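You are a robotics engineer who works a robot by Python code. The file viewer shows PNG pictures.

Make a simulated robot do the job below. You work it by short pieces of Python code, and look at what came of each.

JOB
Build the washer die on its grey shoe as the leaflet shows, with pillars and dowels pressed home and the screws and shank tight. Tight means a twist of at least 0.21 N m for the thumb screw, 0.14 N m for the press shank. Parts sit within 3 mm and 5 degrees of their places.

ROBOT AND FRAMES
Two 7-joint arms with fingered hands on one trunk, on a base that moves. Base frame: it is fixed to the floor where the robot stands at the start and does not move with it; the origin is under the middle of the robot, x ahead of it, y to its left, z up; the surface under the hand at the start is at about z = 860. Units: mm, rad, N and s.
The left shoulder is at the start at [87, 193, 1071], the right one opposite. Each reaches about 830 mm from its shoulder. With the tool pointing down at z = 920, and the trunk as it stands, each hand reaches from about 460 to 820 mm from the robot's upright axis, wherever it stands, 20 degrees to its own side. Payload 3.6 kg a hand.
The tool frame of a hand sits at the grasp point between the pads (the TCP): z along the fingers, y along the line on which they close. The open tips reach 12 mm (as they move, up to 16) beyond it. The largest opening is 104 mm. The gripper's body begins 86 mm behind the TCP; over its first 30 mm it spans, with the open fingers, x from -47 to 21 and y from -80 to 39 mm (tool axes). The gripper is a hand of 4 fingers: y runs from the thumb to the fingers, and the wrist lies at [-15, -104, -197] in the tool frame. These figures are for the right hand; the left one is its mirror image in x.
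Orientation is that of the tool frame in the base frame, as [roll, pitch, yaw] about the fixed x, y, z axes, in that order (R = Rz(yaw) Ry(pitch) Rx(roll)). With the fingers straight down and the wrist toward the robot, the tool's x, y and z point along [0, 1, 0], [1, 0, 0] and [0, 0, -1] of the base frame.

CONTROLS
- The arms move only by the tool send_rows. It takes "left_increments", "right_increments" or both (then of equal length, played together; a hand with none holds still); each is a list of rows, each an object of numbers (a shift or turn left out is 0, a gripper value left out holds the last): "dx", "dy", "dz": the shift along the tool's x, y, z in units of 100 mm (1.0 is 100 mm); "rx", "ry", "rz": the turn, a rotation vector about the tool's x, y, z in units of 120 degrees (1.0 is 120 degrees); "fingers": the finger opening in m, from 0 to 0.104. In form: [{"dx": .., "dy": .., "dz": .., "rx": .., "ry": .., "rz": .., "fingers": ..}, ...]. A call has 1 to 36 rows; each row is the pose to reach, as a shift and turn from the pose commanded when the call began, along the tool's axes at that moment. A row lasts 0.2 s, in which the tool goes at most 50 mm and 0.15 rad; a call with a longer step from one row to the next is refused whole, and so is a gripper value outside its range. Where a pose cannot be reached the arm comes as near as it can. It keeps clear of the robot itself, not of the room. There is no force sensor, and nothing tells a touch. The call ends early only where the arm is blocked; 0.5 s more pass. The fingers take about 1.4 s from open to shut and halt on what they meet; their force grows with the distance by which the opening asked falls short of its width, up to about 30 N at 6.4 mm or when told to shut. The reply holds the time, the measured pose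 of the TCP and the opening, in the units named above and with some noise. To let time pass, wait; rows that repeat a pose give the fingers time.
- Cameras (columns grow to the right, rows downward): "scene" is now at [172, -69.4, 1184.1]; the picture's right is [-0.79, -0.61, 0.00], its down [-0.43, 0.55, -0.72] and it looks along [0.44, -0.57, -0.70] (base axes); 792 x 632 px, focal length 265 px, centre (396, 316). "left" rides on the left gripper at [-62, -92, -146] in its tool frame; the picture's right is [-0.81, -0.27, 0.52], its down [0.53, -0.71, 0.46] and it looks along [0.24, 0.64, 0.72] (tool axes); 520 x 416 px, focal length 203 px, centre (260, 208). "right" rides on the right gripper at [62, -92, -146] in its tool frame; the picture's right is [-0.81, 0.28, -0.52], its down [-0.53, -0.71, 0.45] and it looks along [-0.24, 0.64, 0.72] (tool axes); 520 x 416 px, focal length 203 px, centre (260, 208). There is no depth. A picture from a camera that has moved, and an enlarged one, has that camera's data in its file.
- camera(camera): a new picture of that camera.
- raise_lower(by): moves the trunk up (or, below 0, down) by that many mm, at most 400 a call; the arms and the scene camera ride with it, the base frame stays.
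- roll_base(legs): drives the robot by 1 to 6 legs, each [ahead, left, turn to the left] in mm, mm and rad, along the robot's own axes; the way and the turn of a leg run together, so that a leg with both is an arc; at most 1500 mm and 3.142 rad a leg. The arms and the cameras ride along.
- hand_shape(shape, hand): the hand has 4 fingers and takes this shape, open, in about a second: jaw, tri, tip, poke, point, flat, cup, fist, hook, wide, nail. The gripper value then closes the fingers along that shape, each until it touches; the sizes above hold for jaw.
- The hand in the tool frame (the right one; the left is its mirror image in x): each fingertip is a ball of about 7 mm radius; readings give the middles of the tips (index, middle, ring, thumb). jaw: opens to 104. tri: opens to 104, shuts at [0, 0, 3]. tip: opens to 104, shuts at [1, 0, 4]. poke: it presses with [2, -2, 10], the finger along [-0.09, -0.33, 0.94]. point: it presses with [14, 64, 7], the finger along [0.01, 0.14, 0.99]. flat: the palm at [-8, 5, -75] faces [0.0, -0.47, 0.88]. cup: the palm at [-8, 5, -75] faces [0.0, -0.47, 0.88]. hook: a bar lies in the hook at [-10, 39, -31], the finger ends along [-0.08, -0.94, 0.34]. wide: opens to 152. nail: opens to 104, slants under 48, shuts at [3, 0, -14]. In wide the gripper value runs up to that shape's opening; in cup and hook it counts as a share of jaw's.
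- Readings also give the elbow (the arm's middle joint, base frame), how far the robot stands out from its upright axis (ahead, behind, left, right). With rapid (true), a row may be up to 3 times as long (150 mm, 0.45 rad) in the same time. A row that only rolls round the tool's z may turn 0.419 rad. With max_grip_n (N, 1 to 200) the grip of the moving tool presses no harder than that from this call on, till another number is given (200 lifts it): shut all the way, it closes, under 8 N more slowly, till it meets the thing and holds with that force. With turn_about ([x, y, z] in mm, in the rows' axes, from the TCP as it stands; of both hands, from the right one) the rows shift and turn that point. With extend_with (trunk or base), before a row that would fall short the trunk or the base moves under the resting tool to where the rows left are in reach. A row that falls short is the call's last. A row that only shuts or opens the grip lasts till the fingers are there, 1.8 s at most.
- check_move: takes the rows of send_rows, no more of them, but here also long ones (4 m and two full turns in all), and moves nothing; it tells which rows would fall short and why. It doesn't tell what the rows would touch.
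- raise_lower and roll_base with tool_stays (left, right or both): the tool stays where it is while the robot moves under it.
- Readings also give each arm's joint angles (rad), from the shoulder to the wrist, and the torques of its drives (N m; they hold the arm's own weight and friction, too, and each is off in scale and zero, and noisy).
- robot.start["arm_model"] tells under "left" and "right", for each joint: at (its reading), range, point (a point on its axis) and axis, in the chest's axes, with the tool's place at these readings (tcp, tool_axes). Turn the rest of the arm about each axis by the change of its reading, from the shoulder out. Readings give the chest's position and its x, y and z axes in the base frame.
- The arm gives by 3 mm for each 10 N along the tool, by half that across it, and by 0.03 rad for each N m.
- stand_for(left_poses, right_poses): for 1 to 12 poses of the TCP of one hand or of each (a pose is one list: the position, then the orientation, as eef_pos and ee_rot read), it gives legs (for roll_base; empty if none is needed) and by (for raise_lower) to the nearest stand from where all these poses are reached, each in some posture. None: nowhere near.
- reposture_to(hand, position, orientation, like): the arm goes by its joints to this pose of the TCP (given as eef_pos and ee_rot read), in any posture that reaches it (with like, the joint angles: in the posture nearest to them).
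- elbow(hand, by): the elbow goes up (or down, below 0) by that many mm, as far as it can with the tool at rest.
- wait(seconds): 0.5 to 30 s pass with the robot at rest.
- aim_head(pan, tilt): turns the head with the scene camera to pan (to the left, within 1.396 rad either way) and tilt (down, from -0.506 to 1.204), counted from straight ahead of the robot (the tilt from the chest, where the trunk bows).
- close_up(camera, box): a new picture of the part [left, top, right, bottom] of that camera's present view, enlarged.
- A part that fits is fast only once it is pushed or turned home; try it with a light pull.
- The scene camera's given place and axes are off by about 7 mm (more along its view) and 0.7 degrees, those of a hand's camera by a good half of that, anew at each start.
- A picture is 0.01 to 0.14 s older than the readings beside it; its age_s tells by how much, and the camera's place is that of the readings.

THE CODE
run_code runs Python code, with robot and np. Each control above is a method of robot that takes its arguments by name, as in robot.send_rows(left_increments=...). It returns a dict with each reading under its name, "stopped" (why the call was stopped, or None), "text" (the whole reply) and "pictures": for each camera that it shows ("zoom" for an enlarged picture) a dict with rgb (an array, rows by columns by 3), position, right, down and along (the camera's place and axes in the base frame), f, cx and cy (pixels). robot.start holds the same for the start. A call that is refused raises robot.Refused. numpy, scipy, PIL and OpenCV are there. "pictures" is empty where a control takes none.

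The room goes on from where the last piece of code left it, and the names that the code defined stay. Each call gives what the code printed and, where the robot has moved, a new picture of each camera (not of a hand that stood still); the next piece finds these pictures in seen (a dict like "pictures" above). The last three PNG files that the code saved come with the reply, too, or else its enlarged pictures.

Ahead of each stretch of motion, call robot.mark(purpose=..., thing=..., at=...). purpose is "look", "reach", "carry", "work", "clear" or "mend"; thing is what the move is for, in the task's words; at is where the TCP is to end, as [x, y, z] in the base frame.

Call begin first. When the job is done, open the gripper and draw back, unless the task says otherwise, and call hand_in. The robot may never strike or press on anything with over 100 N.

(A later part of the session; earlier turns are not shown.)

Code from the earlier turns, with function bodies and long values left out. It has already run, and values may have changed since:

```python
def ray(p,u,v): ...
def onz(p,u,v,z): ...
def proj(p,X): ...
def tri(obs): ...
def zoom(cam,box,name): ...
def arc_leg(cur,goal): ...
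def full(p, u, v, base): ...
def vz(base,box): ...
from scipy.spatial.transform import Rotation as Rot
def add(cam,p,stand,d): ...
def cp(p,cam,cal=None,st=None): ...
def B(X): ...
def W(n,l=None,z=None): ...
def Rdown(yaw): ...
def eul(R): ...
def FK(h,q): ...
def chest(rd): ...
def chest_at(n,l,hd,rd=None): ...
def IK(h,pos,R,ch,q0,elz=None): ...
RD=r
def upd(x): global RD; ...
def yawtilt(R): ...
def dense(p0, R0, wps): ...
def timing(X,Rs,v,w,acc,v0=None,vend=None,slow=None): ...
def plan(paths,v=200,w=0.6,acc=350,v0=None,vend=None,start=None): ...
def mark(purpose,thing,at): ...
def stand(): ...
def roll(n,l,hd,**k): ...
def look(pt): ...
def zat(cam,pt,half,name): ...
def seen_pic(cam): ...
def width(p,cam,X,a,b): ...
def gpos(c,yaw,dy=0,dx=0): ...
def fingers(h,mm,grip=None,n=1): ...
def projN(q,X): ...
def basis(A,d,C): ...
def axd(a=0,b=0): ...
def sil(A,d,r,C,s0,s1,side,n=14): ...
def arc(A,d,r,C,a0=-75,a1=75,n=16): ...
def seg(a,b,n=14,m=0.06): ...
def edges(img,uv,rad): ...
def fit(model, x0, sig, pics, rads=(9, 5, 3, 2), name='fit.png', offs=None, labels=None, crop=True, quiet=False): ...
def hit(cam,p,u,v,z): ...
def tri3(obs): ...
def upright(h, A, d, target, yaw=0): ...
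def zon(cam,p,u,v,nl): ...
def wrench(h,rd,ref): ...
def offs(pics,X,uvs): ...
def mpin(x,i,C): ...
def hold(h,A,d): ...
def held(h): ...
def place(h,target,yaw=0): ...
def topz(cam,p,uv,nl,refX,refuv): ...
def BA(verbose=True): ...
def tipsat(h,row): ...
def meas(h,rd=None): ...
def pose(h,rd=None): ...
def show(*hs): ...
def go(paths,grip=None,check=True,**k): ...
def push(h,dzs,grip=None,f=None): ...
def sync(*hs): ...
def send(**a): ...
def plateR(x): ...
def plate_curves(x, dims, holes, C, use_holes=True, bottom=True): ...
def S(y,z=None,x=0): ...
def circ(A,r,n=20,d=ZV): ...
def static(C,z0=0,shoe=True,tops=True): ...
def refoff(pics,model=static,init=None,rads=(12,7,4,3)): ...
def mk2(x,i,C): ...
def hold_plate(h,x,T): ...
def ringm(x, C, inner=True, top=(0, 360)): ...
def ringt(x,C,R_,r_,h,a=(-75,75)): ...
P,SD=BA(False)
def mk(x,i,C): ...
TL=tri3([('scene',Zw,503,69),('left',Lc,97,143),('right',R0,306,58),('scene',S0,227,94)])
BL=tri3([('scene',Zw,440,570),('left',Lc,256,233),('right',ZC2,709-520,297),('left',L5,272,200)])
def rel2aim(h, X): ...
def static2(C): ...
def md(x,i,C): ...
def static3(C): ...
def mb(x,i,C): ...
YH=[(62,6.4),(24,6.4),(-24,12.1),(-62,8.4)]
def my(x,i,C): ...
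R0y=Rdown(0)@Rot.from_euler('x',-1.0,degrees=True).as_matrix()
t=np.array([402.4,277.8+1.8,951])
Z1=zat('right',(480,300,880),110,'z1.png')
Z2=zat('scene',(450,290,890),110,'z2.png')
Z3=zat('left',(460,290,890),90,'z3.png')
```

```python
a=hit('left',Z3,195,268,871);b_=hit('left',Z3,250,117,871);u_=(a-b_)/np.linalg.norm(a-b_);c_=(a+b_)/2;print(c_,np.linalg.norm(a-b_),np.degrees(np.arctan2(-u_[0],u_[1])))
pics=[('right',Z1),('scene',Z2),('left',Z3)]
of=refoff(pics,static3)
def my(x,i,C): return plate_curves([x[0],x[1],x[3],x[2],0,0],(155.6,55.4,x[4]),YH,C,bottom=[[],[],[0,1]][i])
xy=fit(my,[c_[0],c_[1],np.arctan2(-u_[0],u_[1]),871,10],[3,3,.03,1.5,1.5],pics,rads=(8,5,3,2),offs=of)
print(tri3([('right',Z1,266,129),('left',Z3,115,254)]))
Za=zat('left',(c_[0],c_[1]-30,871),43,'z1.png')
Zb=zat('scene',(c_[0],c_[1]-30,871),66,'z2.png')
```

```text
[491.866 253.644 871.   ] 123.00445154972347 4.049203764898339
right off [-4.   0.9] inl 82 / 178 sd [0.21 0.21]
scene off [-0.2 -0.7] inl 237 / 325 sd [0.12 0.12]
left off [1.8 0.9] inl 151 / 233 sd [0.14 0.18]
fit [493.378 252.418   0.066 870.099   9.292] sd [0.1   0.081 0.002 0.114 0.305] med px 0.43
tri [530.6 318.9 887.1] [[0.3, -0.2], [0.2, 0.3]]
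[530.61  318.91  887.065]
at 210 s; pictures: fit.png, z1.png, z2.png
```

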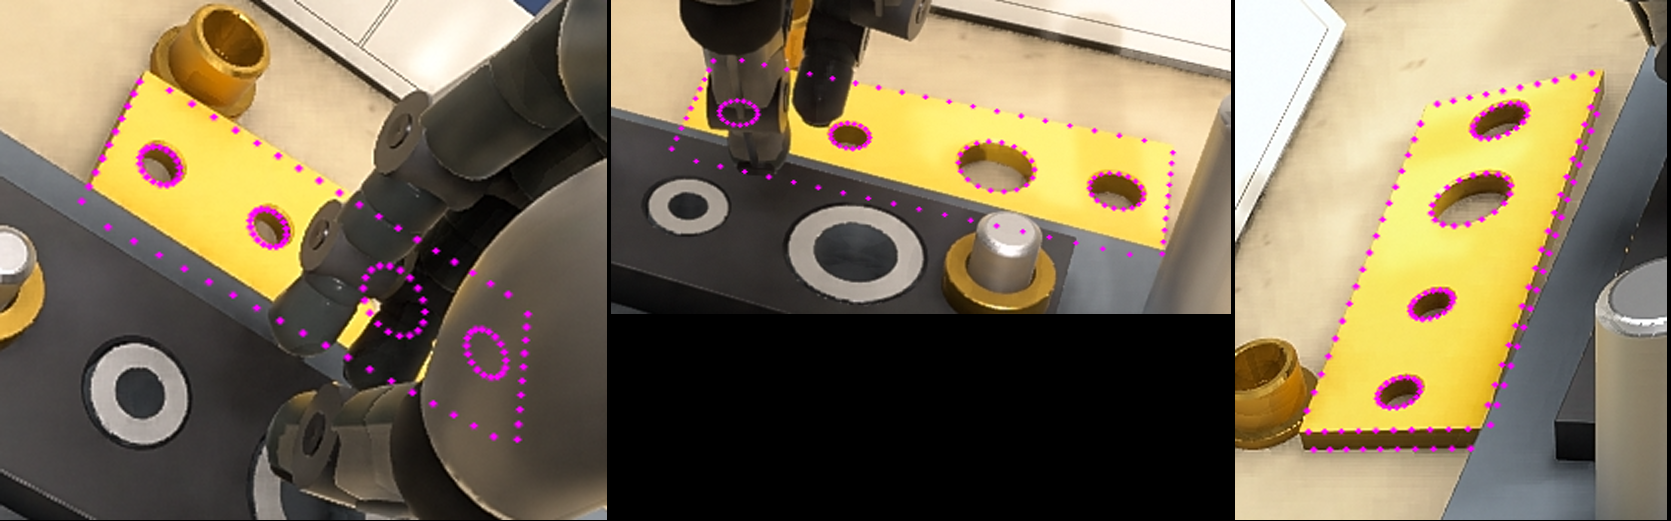

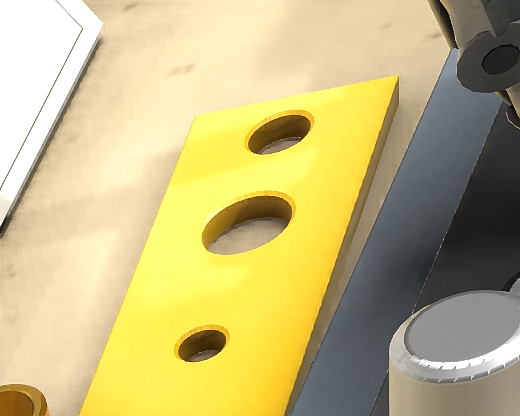

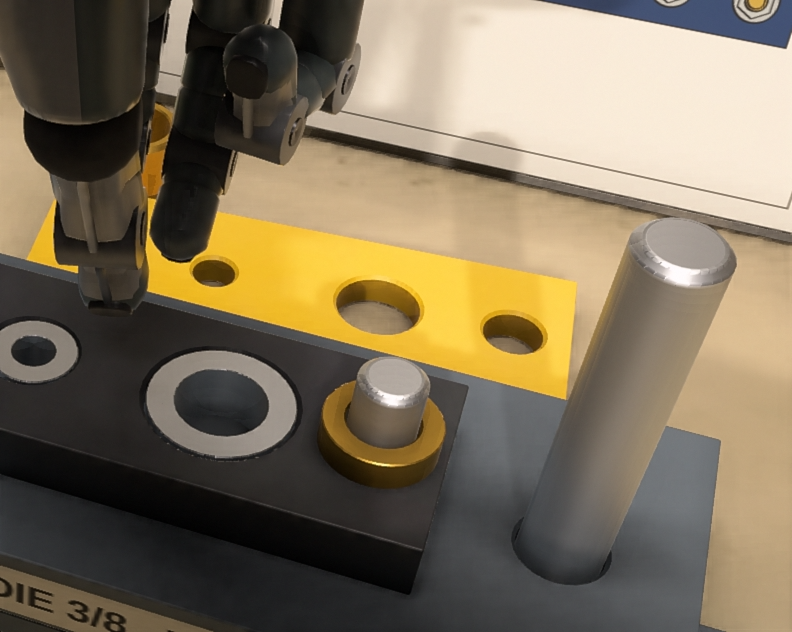

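```python
mark('mend','yellow stripper plate',(519,215,881))
go({'right':[((488,254,945),3.8,26,35),((493,252.5,875),3.8,26)]},v=130,vend=(18,40))
ref=RD
go({'right':[((495,221,875),2,None,8),((520,214,875),0)]},v=45)
Z1=zat('right',(519,240,871),80,'z1.png')
Z3=zat('left',(515,250,871),60,'z3.png')
```

```text
right t 212.3 pos [492.6 254.4 881.3] yaw 3.8 lean [-0.2  0. ] | meas-aim [-0.4  1.9  6.3] [ 0.   0.2 -0. ] w 24.8 tri elbow [ 323.  -48. 1093.]
   tips [[9.5, 19.7, 3.6], [-9.4, 20.0, 4.7], [-25.7, -7.4, -54.7], [-0.6, -21.1, 2.3]] q [2.251, 0.134, -1.632, 1.651, 1.009, -1.4, 1.438] tq [10.83, -0.21, 2.35, -0.6, 0.37, -0.06, -0.09]
right t 214.2 pos [519.7 215.7 881.4] yaw 0.2 lean [-0.2  0.2] | meas-aim [-0.3  1.7  6.4] [0.2 0.2 0.2] w 29.0 tri elbow [ 315.  -71. 1087.]
   tips [[7.8, 20.2, 3.8], [-9.4, 20.0, 4.7], [-25.7, -7.4, -54.7], [-2.3, -28.4, 4.3]] q [2.238, 0.209, -1.621, 1.616, 1.009, -1.386, 1.389] tq [11.75, 2.68, 2.18, -2.25, -0.74, -0.58, -0.24]
at 214 s; pictures: scene, right, z1.png, z3.png
```

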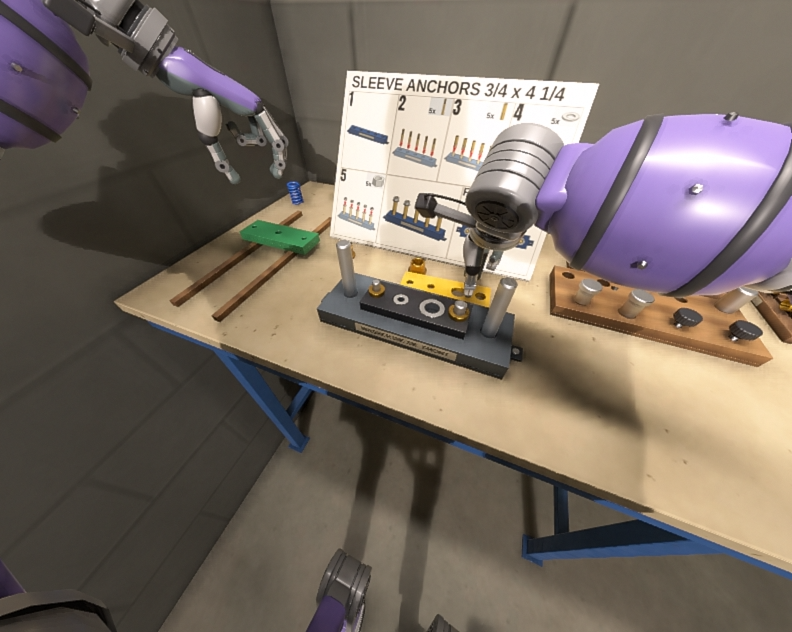

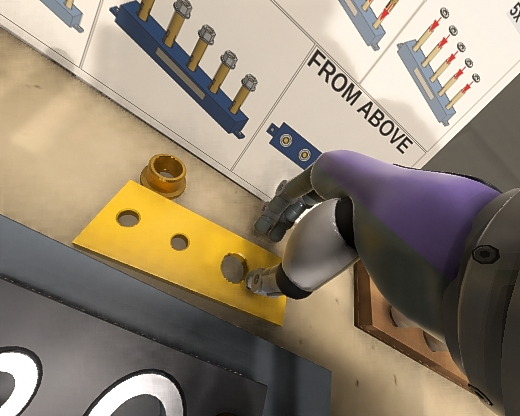

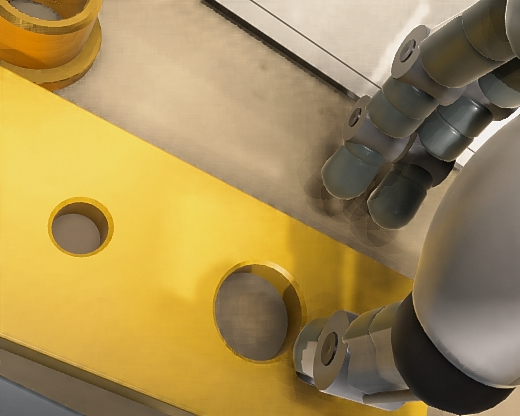

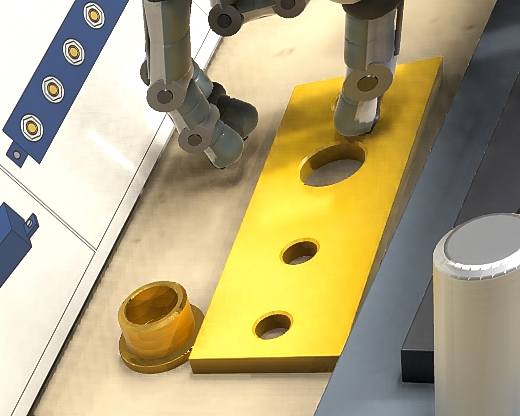

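```python
pics=[('right',Z1),('left',Z3)]
def my(x,i,C): return plate_curves([x[0],x[1],870.5,x[2],0,0],(155.6,55.4,9.6),YH,C,bottom=[[0],[0,1]][i])
xy=fit(my,[493.4,252.4,0.066],[3,3,.03],pics,rads=(12,8,5,3,2),name=None)
yw=np.degrees(xy[2]);hc=np.array([xy[0],xy[1],0])+plateR([0,0,0,xy[2],0,0])@[0,-24,0]
g=gpos((hc[0],hc[1],873),yw,-20.3,0);print(hc,g)
b=B(pose('right')[0])
mark('mend','yellow stripper plate',g)
go({'right':[((b[0],b[1],892),0,26,6),((g[0],g[1],892),yw,26,6),(g,yw,26)]},v=50,vend=(12,25))
Z3=zat('left',(505,230,875),43,'z3.png')
Z1=zat('right',(505,235,871),50,'z1.png')
```

```text
fit [492.165 252.603   0.072] sd [0.054 0.085 0.001] med px 0.52
[493.904 228.666   0.   ] [514.15  230.136 873.   ]
right t 216.1 pos [514.9 229.5 872.6] yaw 3.9 lean [-0.1 -0.2] | meas-aim [ 0.7 -0.7 -0.4] [-0.2  0.1 -0.2] w 25.7 tri elbow [ 317.  -64. 1082.]
   tips [[7.8, 20.2, 3.8], [-9.4, 20.0, 4.7], [-25.7, -7.4, -54.7], [0.6, -21.2, 2.3]] q [2.238, 0.188, -1.639, 1.621, 1.004, -1.351, 1.367] tq [16.78, 0.07, 6.89, -1.2, -0.66, 0.2, 0.04]
at 216 s; pictures: scene, right, z3.png, z1.png
```

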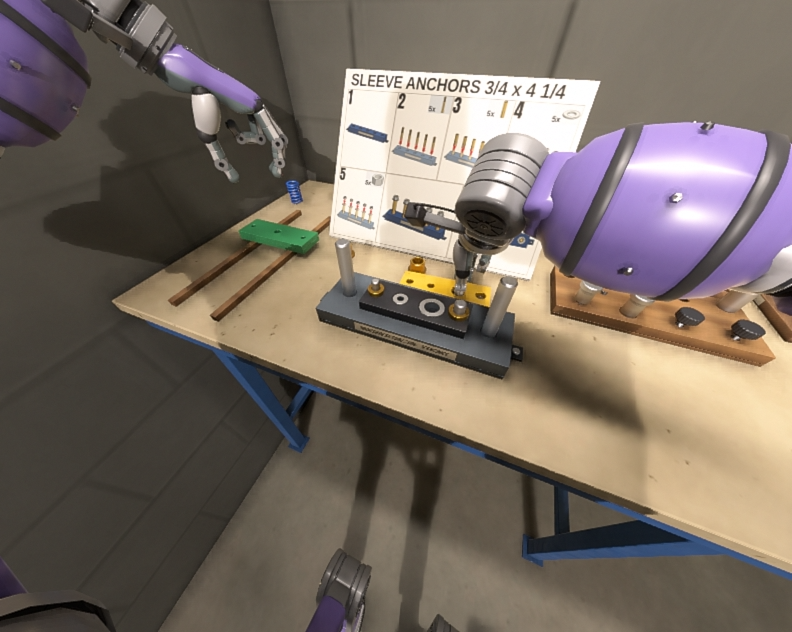

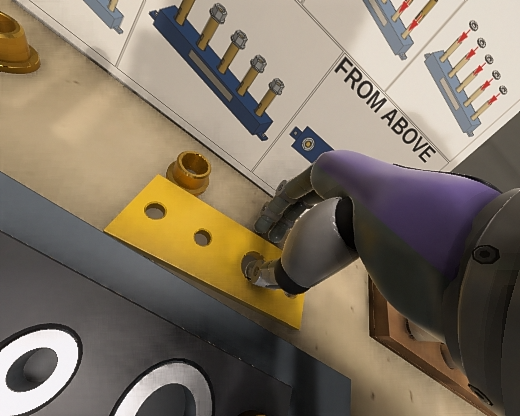

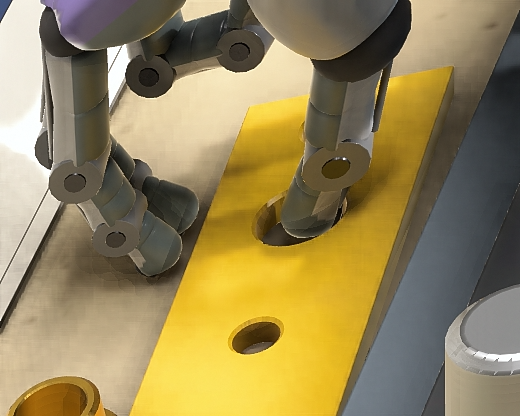

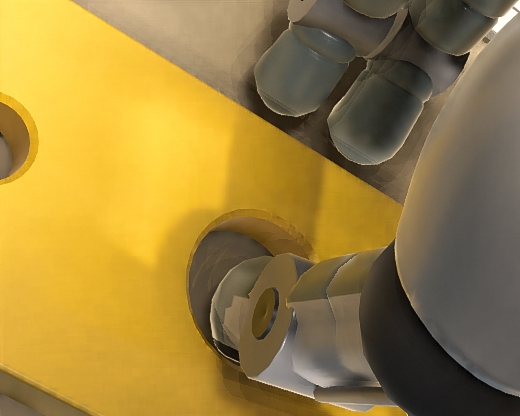

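```python
def on_tool_plane(h,cam,p,u,v,xt):
    pm,Rm=meas(h);o,d=ray(cp(p,cam),u,v);o=Rm.T@(o-pm);d=Rm.T@d;return np.round(o+d*(xt-o[0])/d[0],1)
for n,uv,xt in [('tip',(160,250),8),('DIP',(115,240),16),('PIP',(74,182),17),('MCP',(62,25),12),('thumbtip',(310,213),0),('thumbIP',(335,167),10),('thumbMP',(362,45),0)]: print(n,on_tool_plane('right','left',Z3,*uv,xt))
print(hit('scene',seen['scene'],533,279,861.5),hit('scene',seen['scene'],331,237,861.5), BL,TL)
Zb=zat('left',(533,318,875),43,'z3.png')
```

```text
tip [ 8.  18.3  2.2]
DIP [ 16.   27.4 -11. ]
PIP [ 17.   34.5 -35.4]
MCP [ 12.   29.  -81.7]
thumbtip [  0.  -22.5   3.2]
thumbIP [ 10.  -32.8 -19.6]
thumbMP [  0.  -38.5 -47.6]
[591.612 107.048 861.5  ] [579.581 531.351 861.5  ] [578.794 534.199 865.769] [ 727.677  534.24  1126.643]
at 216 s; pictures: z3.png
```

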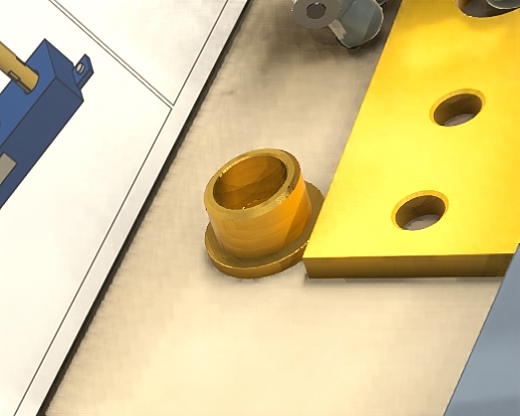

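```python
fingers('right',0,grip=9)
mark('mend','yellow stripper plate',(538,191,873))
go({'right':[((517,199,873.2),yw,None,8),((538,191,873.2),1.5)]},v=45)
Z3=zat('left',(518,220,871),50,'z3.png')
Z1=zat('right',(518,225,871),90,'z1.png')
```

```text
right t 217.6 pos [515.1 229.7 872.5] yaw 3.9 lean [-0.1 -0.2] | meas-aim [ 1.  -0.5 -0.5] [-0.2  0.1 -0.2] w 10.9 tri elbow [ 317.  -64. 1082.]
   tips [[9.4, 13.7, 3.5], [-8.4, 13.6, 4.4], [-25.0, -7.3, -60.0], [2.1, -12.7, 4.1]] q [2.238, 0.188, -1.639, 1.62, 1.004, -1.351, 1.367] tq [17.13, -0.13, 6.84, -1.03, -0.32, 0.06, -0.03]
right t 219.4 pos [538.6 192.  873.1] yaw 1.6 lean [-0.3  0. ] | meas-aim [ 0.6  1.  -0.1] [0.  0.3 0.1] w 10.1 tri elbow [ 315.  -89. 1087.]
   tips [[9.0, 12.3, 4.2], [-9.5, 12.9, 4.9], [-25.3, -4.5, -66.0], [0.6, -13.3, 3.2]] q [2.234, 0.265, -1.642, 1.59, 1.014, -1.311, 1.309] tq [17.59, 1.63, 6.77, -1.5, -1.07, 0.05, 0.06]
at 219 s; pictures: scene, right, z3.png, z1.png
```

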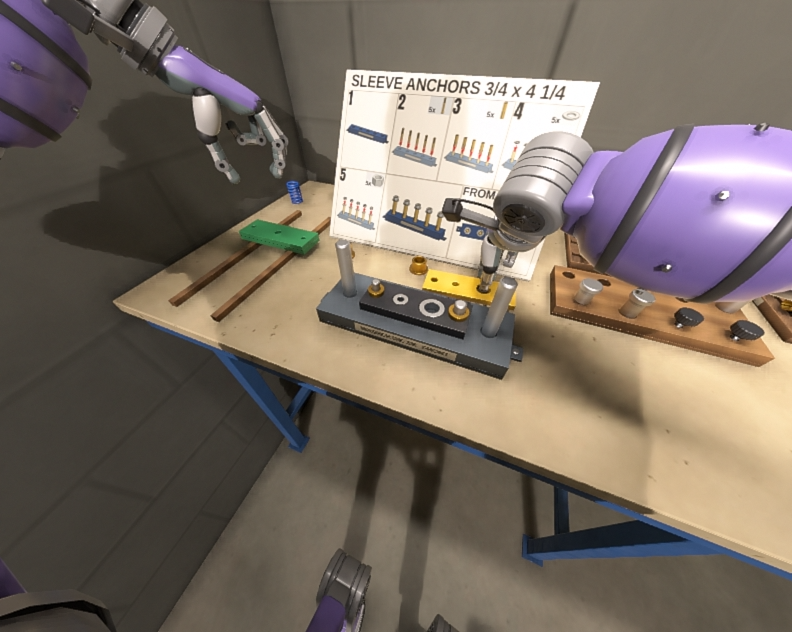

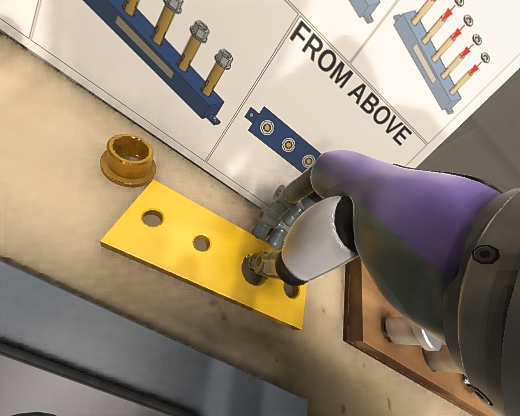

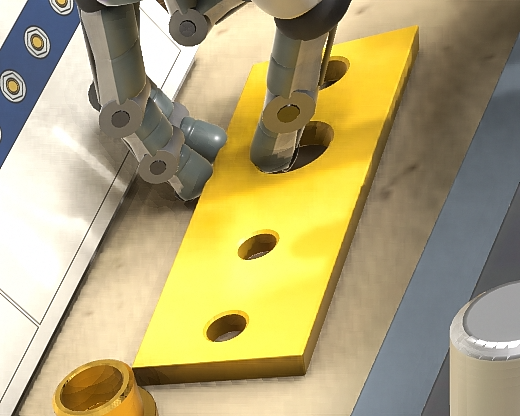

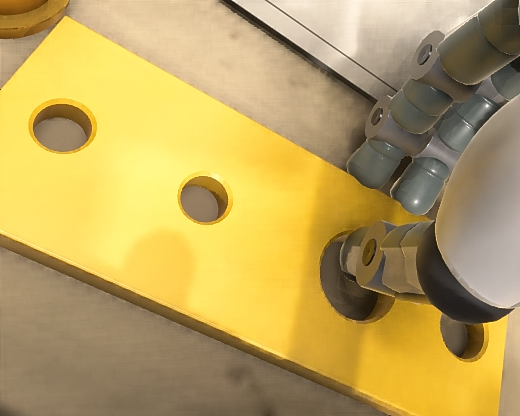

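```python
pics=[('right',Z1),('left',Z3)]
a=hit('left',Z3,226,326,870.5);b_=hit('left',Z3,258,244,870.5);u_=(a-b_)/np.linalg.norm(a-b_);c_=a-62*u_;print(c_)
xy=fit(my,[c_[0],c_[1],np.arctan2(-u_[0],u_[1])],[3,3,.05],pics,rads=(14,8,5,3,2))
yw=np.degrees(xy[2]);print(yw)
```

```text
[514.751 213.878 870.5  ]
fit [514.999 214.627   0.074] sd [0.044 0.08  0.001] med px 0.58
4.217962956646407
at 219 s; pictures: fit.png
```

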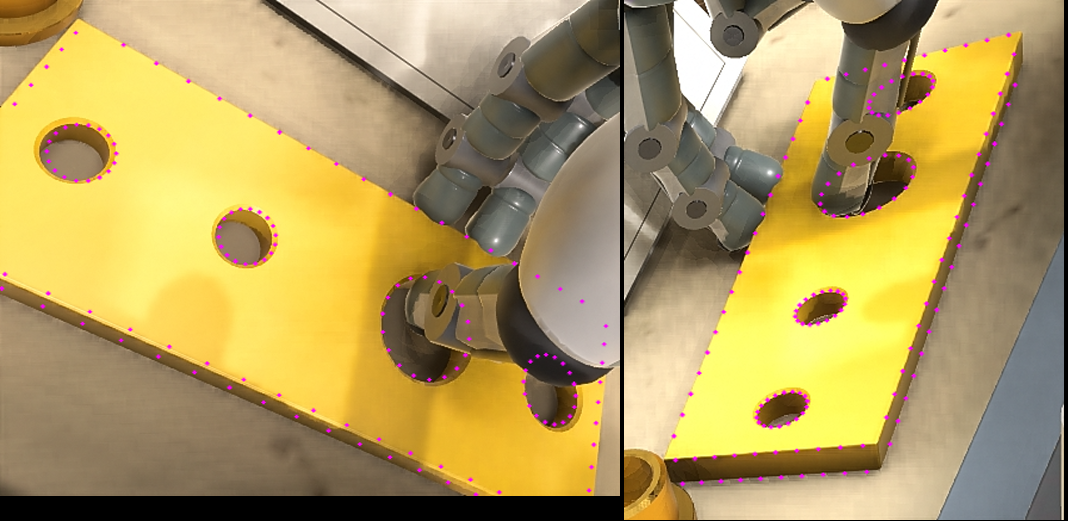

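```python
b=B(pose('right')[0])
g=gpos((515.4,214.8,873.0),yw,0.3,-1.8);print(g)
mark('mend','yellow stripper plate',g)
fingers('right',24)
go({'right':[((b[0],b[1],890),None,24,5),((g[0],g[1],895),yw,62,0)]},v=45)
show('right')
go({'right':[(g,yw,62)]},v=45)
Z3=zat('left',(515,215,875),43,'z3.png')
Z1=zat('right',(515,225,871),60,'z1.png')
```

```text
[514.968 216.573 873.   ]
right t 220.9 pos [538.6 190.2 873.1] yaw 1.6 lean [-0.1 -0.1] | meas-aim [ 0.6 -0.8 -0.1] [-0.1  0.1  0.1] w 24.7 tri elbow [ 315.  -89. 1087.]
   tips [[8.5, 18.3, 4.4], [-8.9, 20.0, 2.9], [-25.5, -7.0, -56.0], [0.2, -20.6, 2.5]] q [2.234, 0.267, -1.642, 1.59, 1.011, -1.311, 1.311] tq [17.58, -0.13, 6.91, -0.99, -0.59, 0.17, 0.02]
right t 222.6 pos [515.3 216.6 895.2] yaw 4.1 lean [-0.   0.1] | meas-aim [ 0.3 -0.   0.2] [ 0.1  0.  -0.1] w 60.2 tri elbow [ 315.  -79. 1099.]
   tips [[8.8, 37.8, 3.6], [-9.3, 37.4, 4.4], [-25.1, -6.6, -55.6], [0.1, -39.2, 2.3]] q [2.281, 0.232, -1.621, 1.649, 1.049, -1.358, 1.339] tq [17.45, 0.84, 7.21, -0.85, -0.53, 0.09, 0.06]
right t 222.6 pos [515.3 216.6 895.2] yaw 4.1 lean [-0.   0.1] | meas-aim [ 0.3 -0.   0.2] [ 0.1  0.  -0.1] w 60.2 tri elbow [ 315.  -79. 1099.]
   tips [[8.8, 37.8, 3.6], [-9.3, 37.4, 4.4], [-25.1, -6.6, -55.6], [0.1, -39.2, 2.3]] q [2.281, 0.232, -1.621, 1.649, 1.049, -1.358, 1.339] tq [17.45, 0.84, 7.21, -0.85, -0.53, 0.09, 0.06]
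right t 223.6 pos [514.1 218.1 873.2] yaw 4.1 lean [-0.   0.1] | meas-aim [-0.8  1.5  0.2] [ 0.1  0.  -0.1] w 60.2 tri elbow [ 316.  -79. 1087.]
   tips [[8.8, 37.8, 3.6], [-9.3, 37.4, 4.4], [-25.1, -6.6, -55.6], [0.1, -39.2, 2.3]] q [2.239, 0.229, -1.642, 1.651, 1.002, -1.339, 1.36] tq [16.51, 0.61, 6.62, -1.12, -0.66, 0.23, 0.03]
at 224 s; pictures: scene, right, z3.png, z1.png
```

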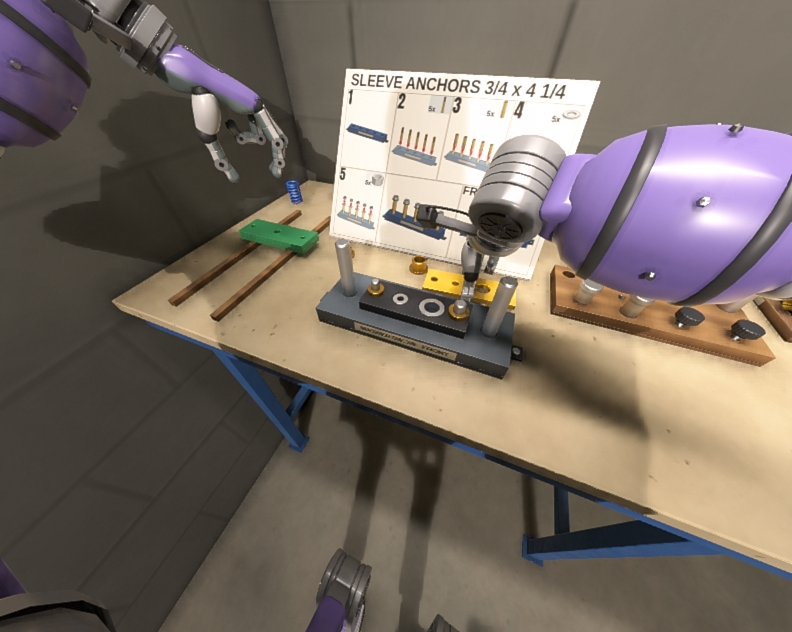

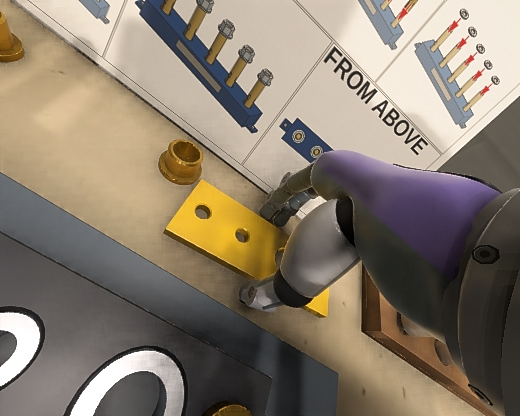

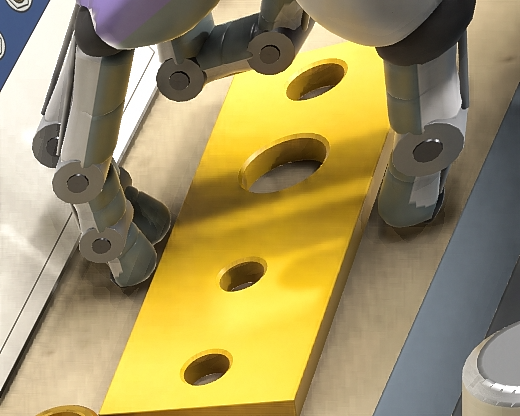

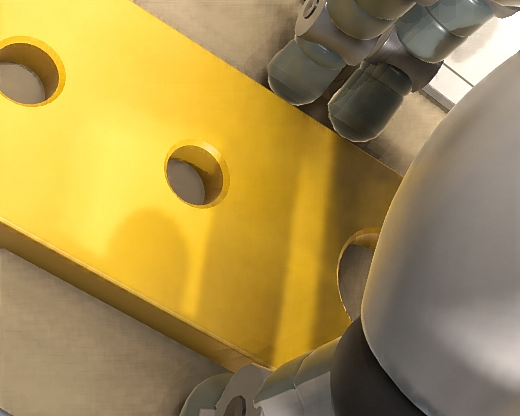

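```python
fingers('right',0,grip=2)
for i in range(3):
    tp=np.array(RD['right_fingertips'])
    if (tp[0,1]+tp[1,1])/2-tp[3,1]<69.6: break
    upd(robot.wait(seconds=0.5));show('right')
push('right',[-3,-6,-7,-7])
fingers('right',0,grip=14)
Z3=zat('left',(515,215,875),43,'z3.png')
Z1=zat('right',(515,235,871),85,'z1.png')
```

```text
right t 224.7 pos [514.4 217.8 872.9] yaw 4.1 lean [-0.   0.1] | meas-aim [-0.5  1.2 -0.1] [ 0.1  0.  -0.1] w 54.0 tri elbow [ 316.  -79. 1087.]
   tips [[9.5, 34.8, 4.4], [-9.2, 36.3, 4.2], [-25.2, -7.2, -57.5], [0.1, -33.5, 2.8]] q [2.239, 0.23, -1.642, 1.651, 1.002, -1.337, 1.358] tq [16.98, 0.17, 6.89, -1.05, -0.45, 0.1, -0.02]
asked -7 went [ 0.5 -0.5 -1. ]
right t 225.6 pos [515.  217.3 871.9] yaw 3.9 lean [0.3 0.1] | meas-aim [-0.   0.7  5.9] [ 0.1 -0.3 -0.3] w 54.0 tri elbow [ 316.  -78. 1084.]
   tips [[9.5, 34.2, 4.4], [-9.2, 36.3, 4.2], [-25.2, -7.2, -57.5], [0.1, -33.5, 2.8]] q [2.234, 0.23, -1.642, 1.651, 0.993, -1.335, 1.361] tq [11.45, -0.11, 3.51, -0.3, 0.67, -0.18, -0.15]
right t 226.3 pos [514.6 217.4 871.8] yaw 4.2 lean [0.1 0.2] | meas-aim [-0.4  0.8  5.8] [ 0.2 -0.1 -0. ] w 51.5 tri elbow [ 316.  -78. 1084.]
   tips [[7.8, 33.8, 3.7], [-7.6, 34.4, 2.9], [-24.9, -5.7, -62.0], [0.2, -32.7, 2.6]] q [2.234, 0.23, -1.641, 1.651, 0.995, -1.335, 1.36] tq [11.48, 0.2, 3.44, -0.52, 0.43, -0.04, -0.1]
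at 226 s; pictures: scene, right, z3.png, z1.png
```

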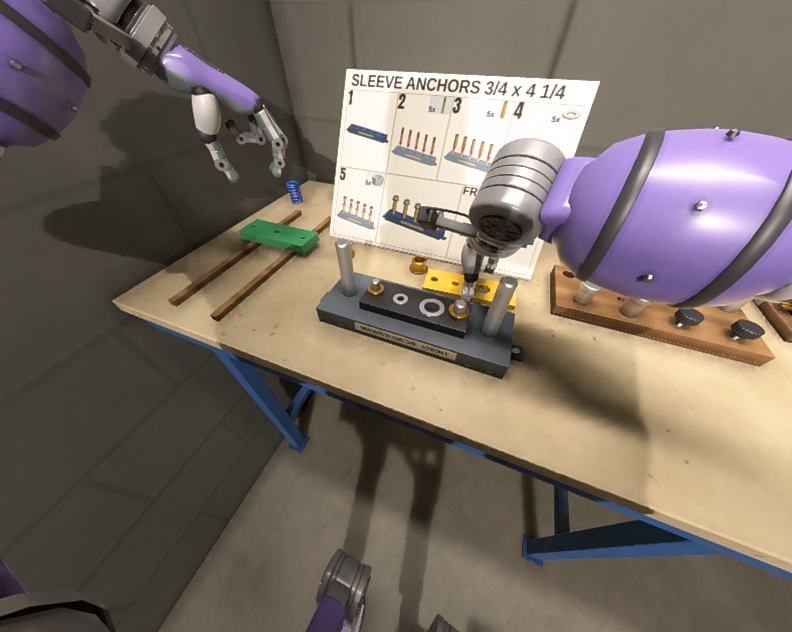

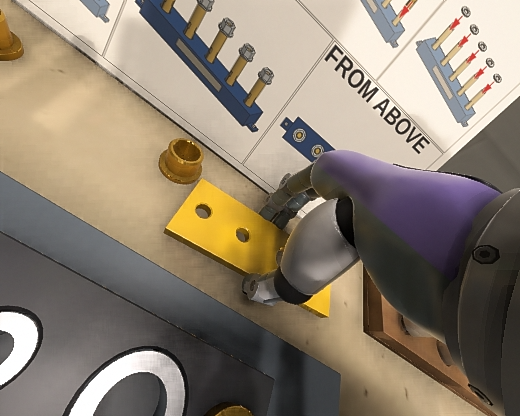

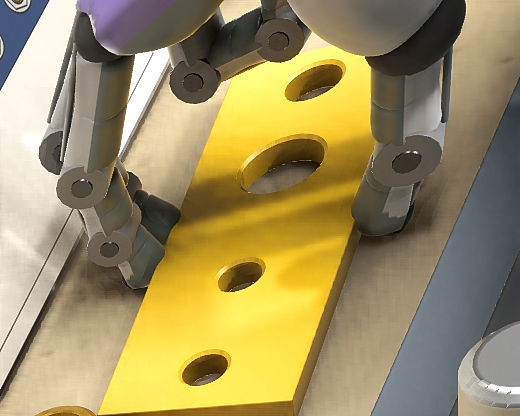

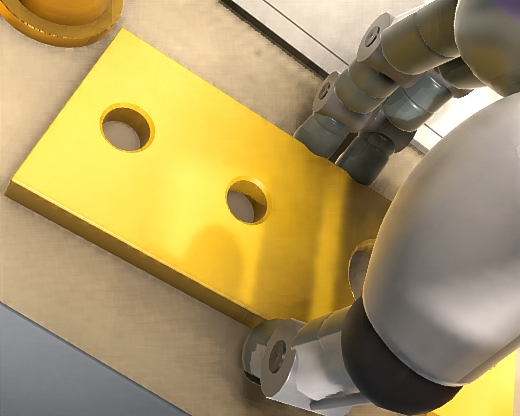

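```python
b=B(pose('right')[0])
t=np.array([403.4,279.6,944.5])
mark('carry','yellow stripper plate',t)
go({'right':[((b[0],b[1],925),yw,None,28),((490,280,950),0.5,None,40),(t,-0.2)]},v=190,acc=400,v0=(10,60))
Z1=zat('right',(403,310,935),80,'z1.png')
Z2=zat('scene',(403,278,935),80,'z2.png')
Z3=zat('left',(403,278,935),65,'z3.png')
```

```text
right t 228.4 pos [403.8 279.2 942.8] yaw 0.1 lean [0.1 0. ] | meas-aim [ 0.4 -0.4 -1.7] [-0.  -0.1  0.3] w 49.6 tri elbow [ 313.  -27. 1139.]
   tips [[8.2, 32.8, 3.9], [-8.7, 33.2, 3.1], [-24.8, -3.5, -66.0], [1.5, -33.0, 2.9]] q [2.395, 0.061, -1.534, 1.871, 1.157, -1.649, 1.707] tq [16.42, 2.26, 8.86, -2.61, -1.19, -0.11, 0.02]
at 228 s; pictures: scene, right, z1.png, z2.png, z3.png
```

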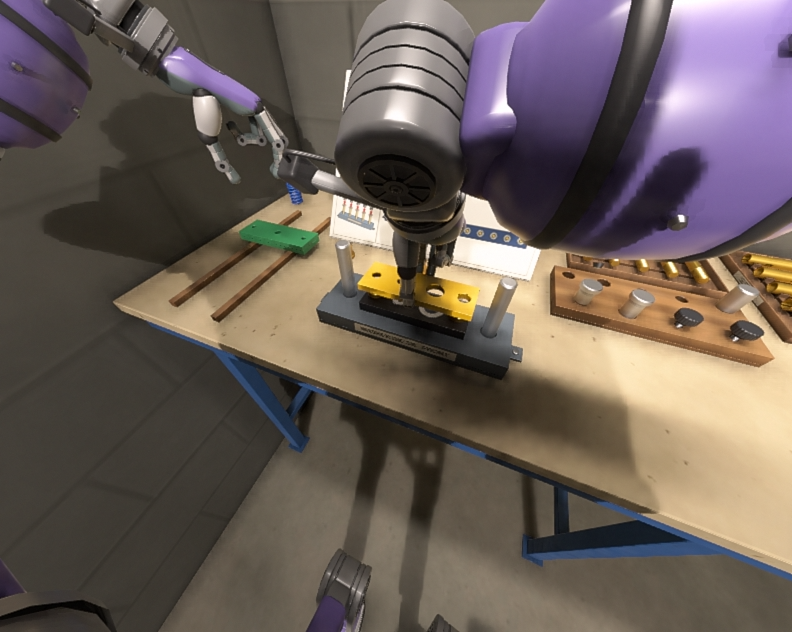

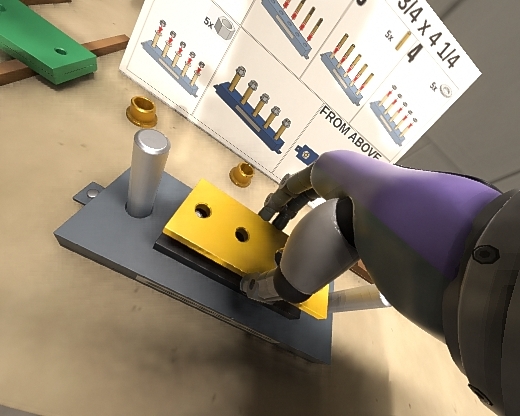

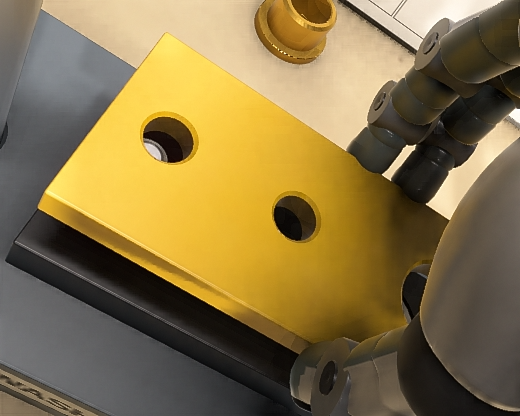

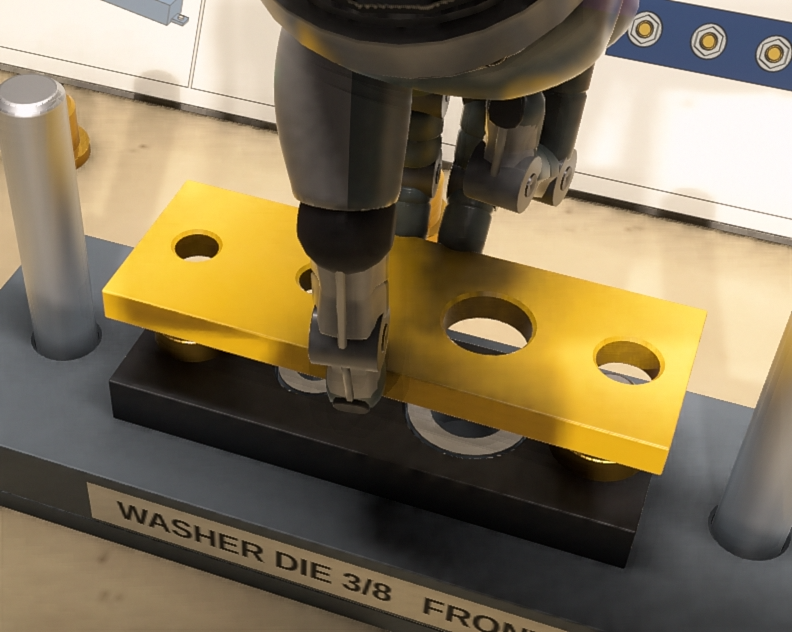

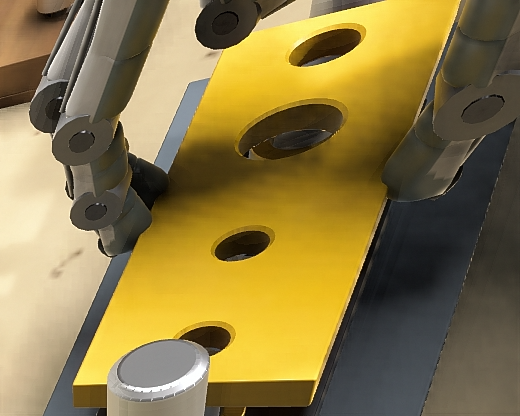

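```python
pics=[('right',Z1),('scene',Z2),('left',Z3)]
def static4(C): return static(C,shoe=True)+[seg([375.75,355.6,906.9],[375.75,199.8,906.9],20),seg([375.75,355.6,891],[375.75,199.8,891],20)]
of=refoff(pics,static4)
def my(x,i,C): return plate_curves(x,(155.6,55.4,9.7),[],C,bottom=[[0],[0],[1]][i])+[circ(np.array(x[:3])+plateR(x)@[0,y,-0.9],r_,18,plateR(x)[:,2]) for y,r_ in YH]
xy=fit(my,[403.6,277.8,942,0,0,0],[3,3,3,.04,.04,.04],pics,rads=(12,8,5,3,2),offs=of)
xy2=fit(lambda x,i,C: my(x,i+1,C),xy,[3,3,3,.04,.04,.04],pics[1:],rads=(5,3,2),offs=of[1:],name=None)
```

```text
right off [-11.6  -0.6] inl 34 / 45 sd [0.47 0.32]
scene off [-0.7 -0.9] inl 125 / 143 sd [0.18 0.17]
left off [3.  1.3] inl 27 / 85 sd [0.36 0.48]
fit [403.15  275.629 941.125  -0.011  -0.01   -0.002] sd [0.046 0.047 0.053 0.001 0.002 0.001] med px 0.51
fit [403.189 275.709 941.104  -0.012  -0.007  -0.001] sd [0.05  0.057 0.053 0.001 0.002 0.001] med px 0.48
at 228 s; pictures: fit.png
```

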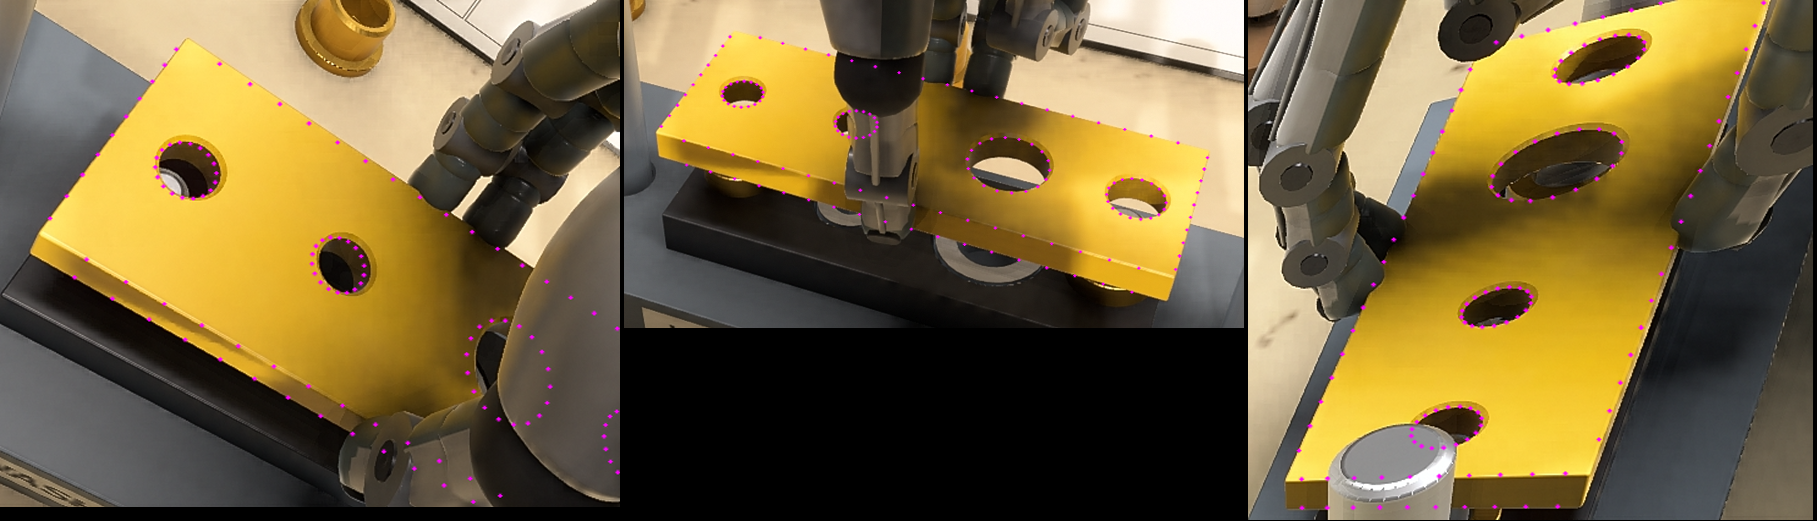

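```python
hold_plate('right',xy2,9.8)
t,Rt=place('right',(403.5,277.75,930.8),np.degrees(-0.004-xy2[3]));ref=RD
mark('carry','yellow stripper plate',t-[0,0,16])
go({'right':[(t,Rt,None,0.5),(t-[0,0,19],Rt)]},v=28,w=0.15)
print(held('right'),wrench('right',RD,ref))
Z2=zat('scene',(403,278,925),80,'z2.png')
Z3=zat('left',(403,278,925),65,'z3.png')
```

```text
in tool [-3.9 -0.1 13.2] [-0.001 -0.007 -1.   ]
right t 229.5 pos [404.2 281.8 927.5] yaw 0.0 lean [-0.4 -0.2] | meas-aim [0.5 0.1 2.5] [-0.2  0.  -0.2] w 49.4 tri elbow [ 320.  -18. 1129.]
   tips [[8.2, 32.8, 3.9], [-8.7, 33.2, 3.1], [-24.8, -3.5, -66.0], [0.2, -32.4, 2.8]] q [2.365, 0.049, -1.559, 1.864, 1.131, -1.641, 1.717] tq [15.65, 1.68, 7.67, -1.84, -1.15, 0.09, 0.1]
(array([403.501, 277.75 , 911.8  ]), array([-0., -0.,  1.])) (array([-1.5,  0.1, -4.4]), array([ 0.23, -0.66,  0.01]))
at 229 s; pictures: scene, right, z2.png, z3.png
```

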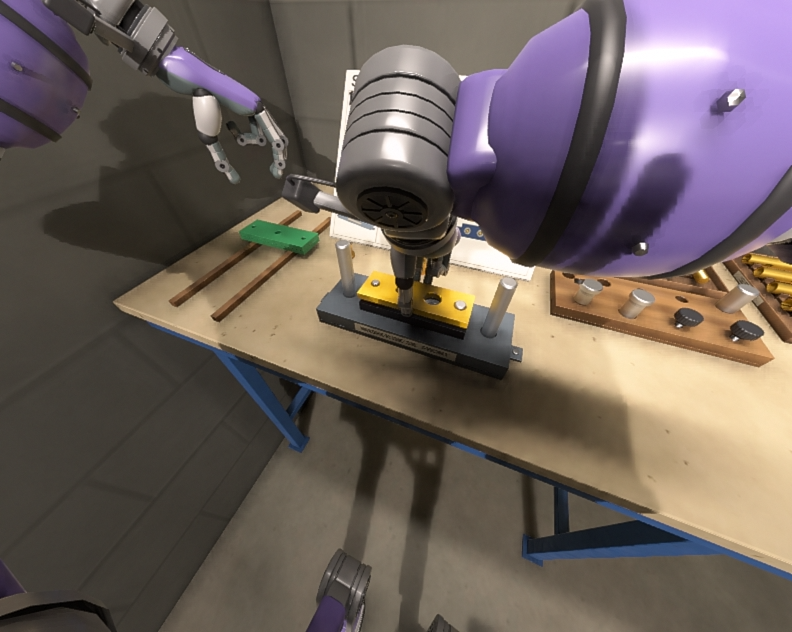

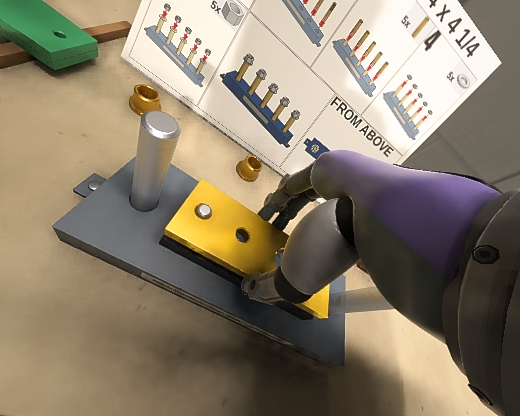

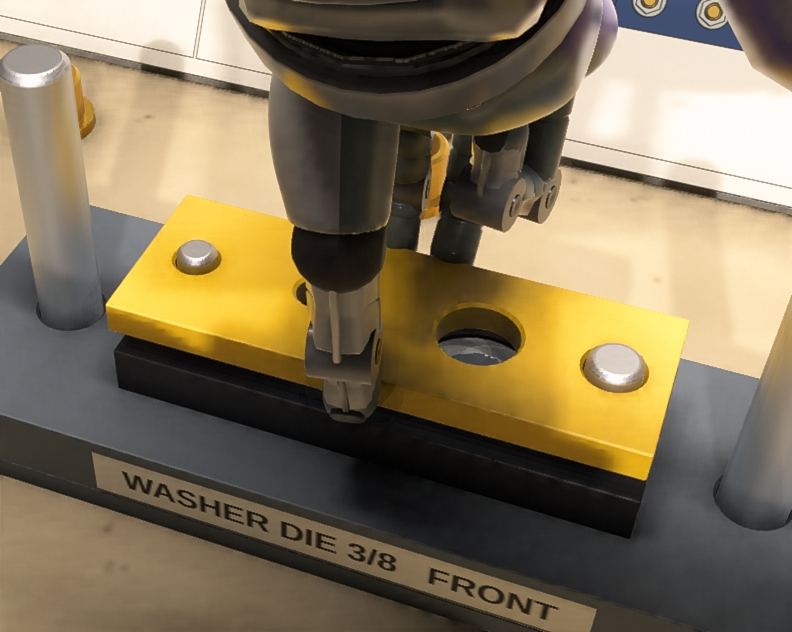

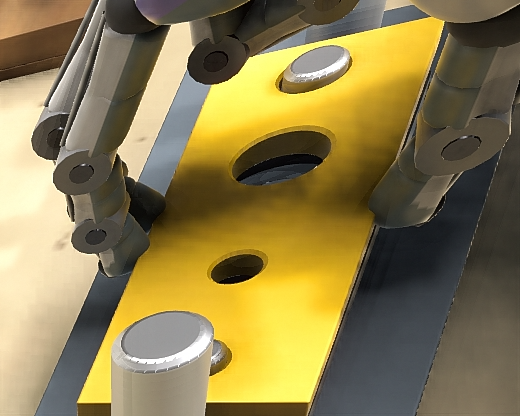

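```python
b=B(meas('right')[0])
mark('clear','yellow stripper plate',(400,60,1030))
push('right',[1.5,2.5,2.5],f=70)
go({'right':[((b[0],b[1]-3,1020),3,66,40),((400,60,1030),75,48)]},v=220,w=0.7)
Z2=zat('scene',(403,278,925),80,'z2.png')
sp=B(P['spr1']);print(sp)
mark('reach','left spring',(sp[0],sp[1],903))
roll(-10,215,-14,tool_stays='left');print(stand());sync();show()
look((450,400,900))
go({'left':[((600,640,1000),-5,48,80),((sp[0]-6,sp[1]-6,945),12,48)]},v=200)
Z1=zat('left',(sp[0],sp[1],885),50,'z1.png')
Z3=zat('scene',(sp[0],sp[1],900),66,'z3.png')
```

```text
asked 2.5 went [0.3 0.8 0.8]
right t 230.5 pos [404.5 282.6 928.3] yaw 0.0 lean [-0.4 -0.1] | meas-aim [0.8 1.  0.8] [-0.1  0.  -0.2] w 68.0 tri elbow [ 318.  -21. 1129.]
   tips [[8.9, 41.5, 4.2], [-9.1, 41.2, 3.9], [-25.4, -4.7, -62.6], [0.1, -41.4, 3.0]] q [2.365, 0.049, -1.555, 1.861, 1.134, -1.639, 1.714] tq [14.66, 1.7, 6.52, -1.69, -0.61, -0.06, 0.02]
right t 233.6 pos [ 399.1   59.8 1031. ] yaw 75.2 lean [0.2 0. ] | meas-aim [-0.9 -0.2  1. ] [ 0.  -0.2  0.2] w 47.7 tri elbow [ 223. -240. 1089.]
   tips [[9.1, 31.0, 4.2], [-9.1, 30.5, 4.3], [-24.6, -7.0, -55.1], [0.5, -31.6, 3.2]] q [2.19, 0.822, -1.072, 1.843, 1.934, -1.44, -0.295] tq [14.11, -0.3, 6.14, -1.51, 0.23, 0.52, 0.01]
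[701.948 707.767 907.358]
(np.float64(-9.6), np.float64(217.6), np.float64(-14.15))
aim left [ 469.6  570.5 1023.4] -37.99 [-0.21  0.01]
aim right [ 421.9   15.5 1030. ] 65.79 [ 0.17 -0.02]
left t 235.8 pos [ 469.3  570.5 1022.3] yaw -38.0 lean [-0.2  0. ] | meas-aim [-0.3  0.  -1.1] [ 0.  -0.1  0. ] w 46.7 tri elbow [ 128.  690. 1127.]
   tips [[-9.4, 30.4, 3.6], [9.2, 29.8, 4.4], [25.1, -5.9, -56.1], [-0.2, -31.0, 2.6]] q [1.702, 1.913, -0.752, 1.831, 2.07, -1.29, -0.391] tq [2.38, 6.4, 6.35, -1.63, 0.23, 0.44, -0.07]
right t 235.8 pos [ 422.9   16.1 1030. ] yaw 65.8 lean [ 0.1 -0. ] | meas-aim [1.  0.7 0. ] [0.  0.1 0. ] w 47.7 tri elbow [ 200. -248. 1087.]
   tips [[9.1, 31.0, 4.2], [-9.1, 30.5, 4.3], [-24.6, -7.0, -55.1], [0.5, -31.6, 3.2]] q [2.196, 0.82, -1.07, 1.841, 1.932, -1.443, -0.288] tq [13.95, -0.36, 6.26, -1.22, 0.2, 0.58, 0.02]
left t 240.3 pos [695.7 701.2 943.6] yaw 11.7 lean [-0.  0.] | meas-aim [-0.3 -0.6 -1.4] [ 0.   0.  -0.3] w 47.9 tri elbow [ 333.  610. 1042.]
   tips [[-9.2, 30.5, 3.8], [9.2, 30.7, 4.2], [25.1, -5.9, -56.1], [-0.6, -31.6, 2.9]] q [1.836, 1.121, -0.553, 0.867, 0.962, -1.339, -0.012] tq [10.91, 6.1, 3.95, 3.82, 0.12, 0.59, -0.13]
at 240 s; pictures: scene, right, left, z2.png, z1.png, z3.png
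```

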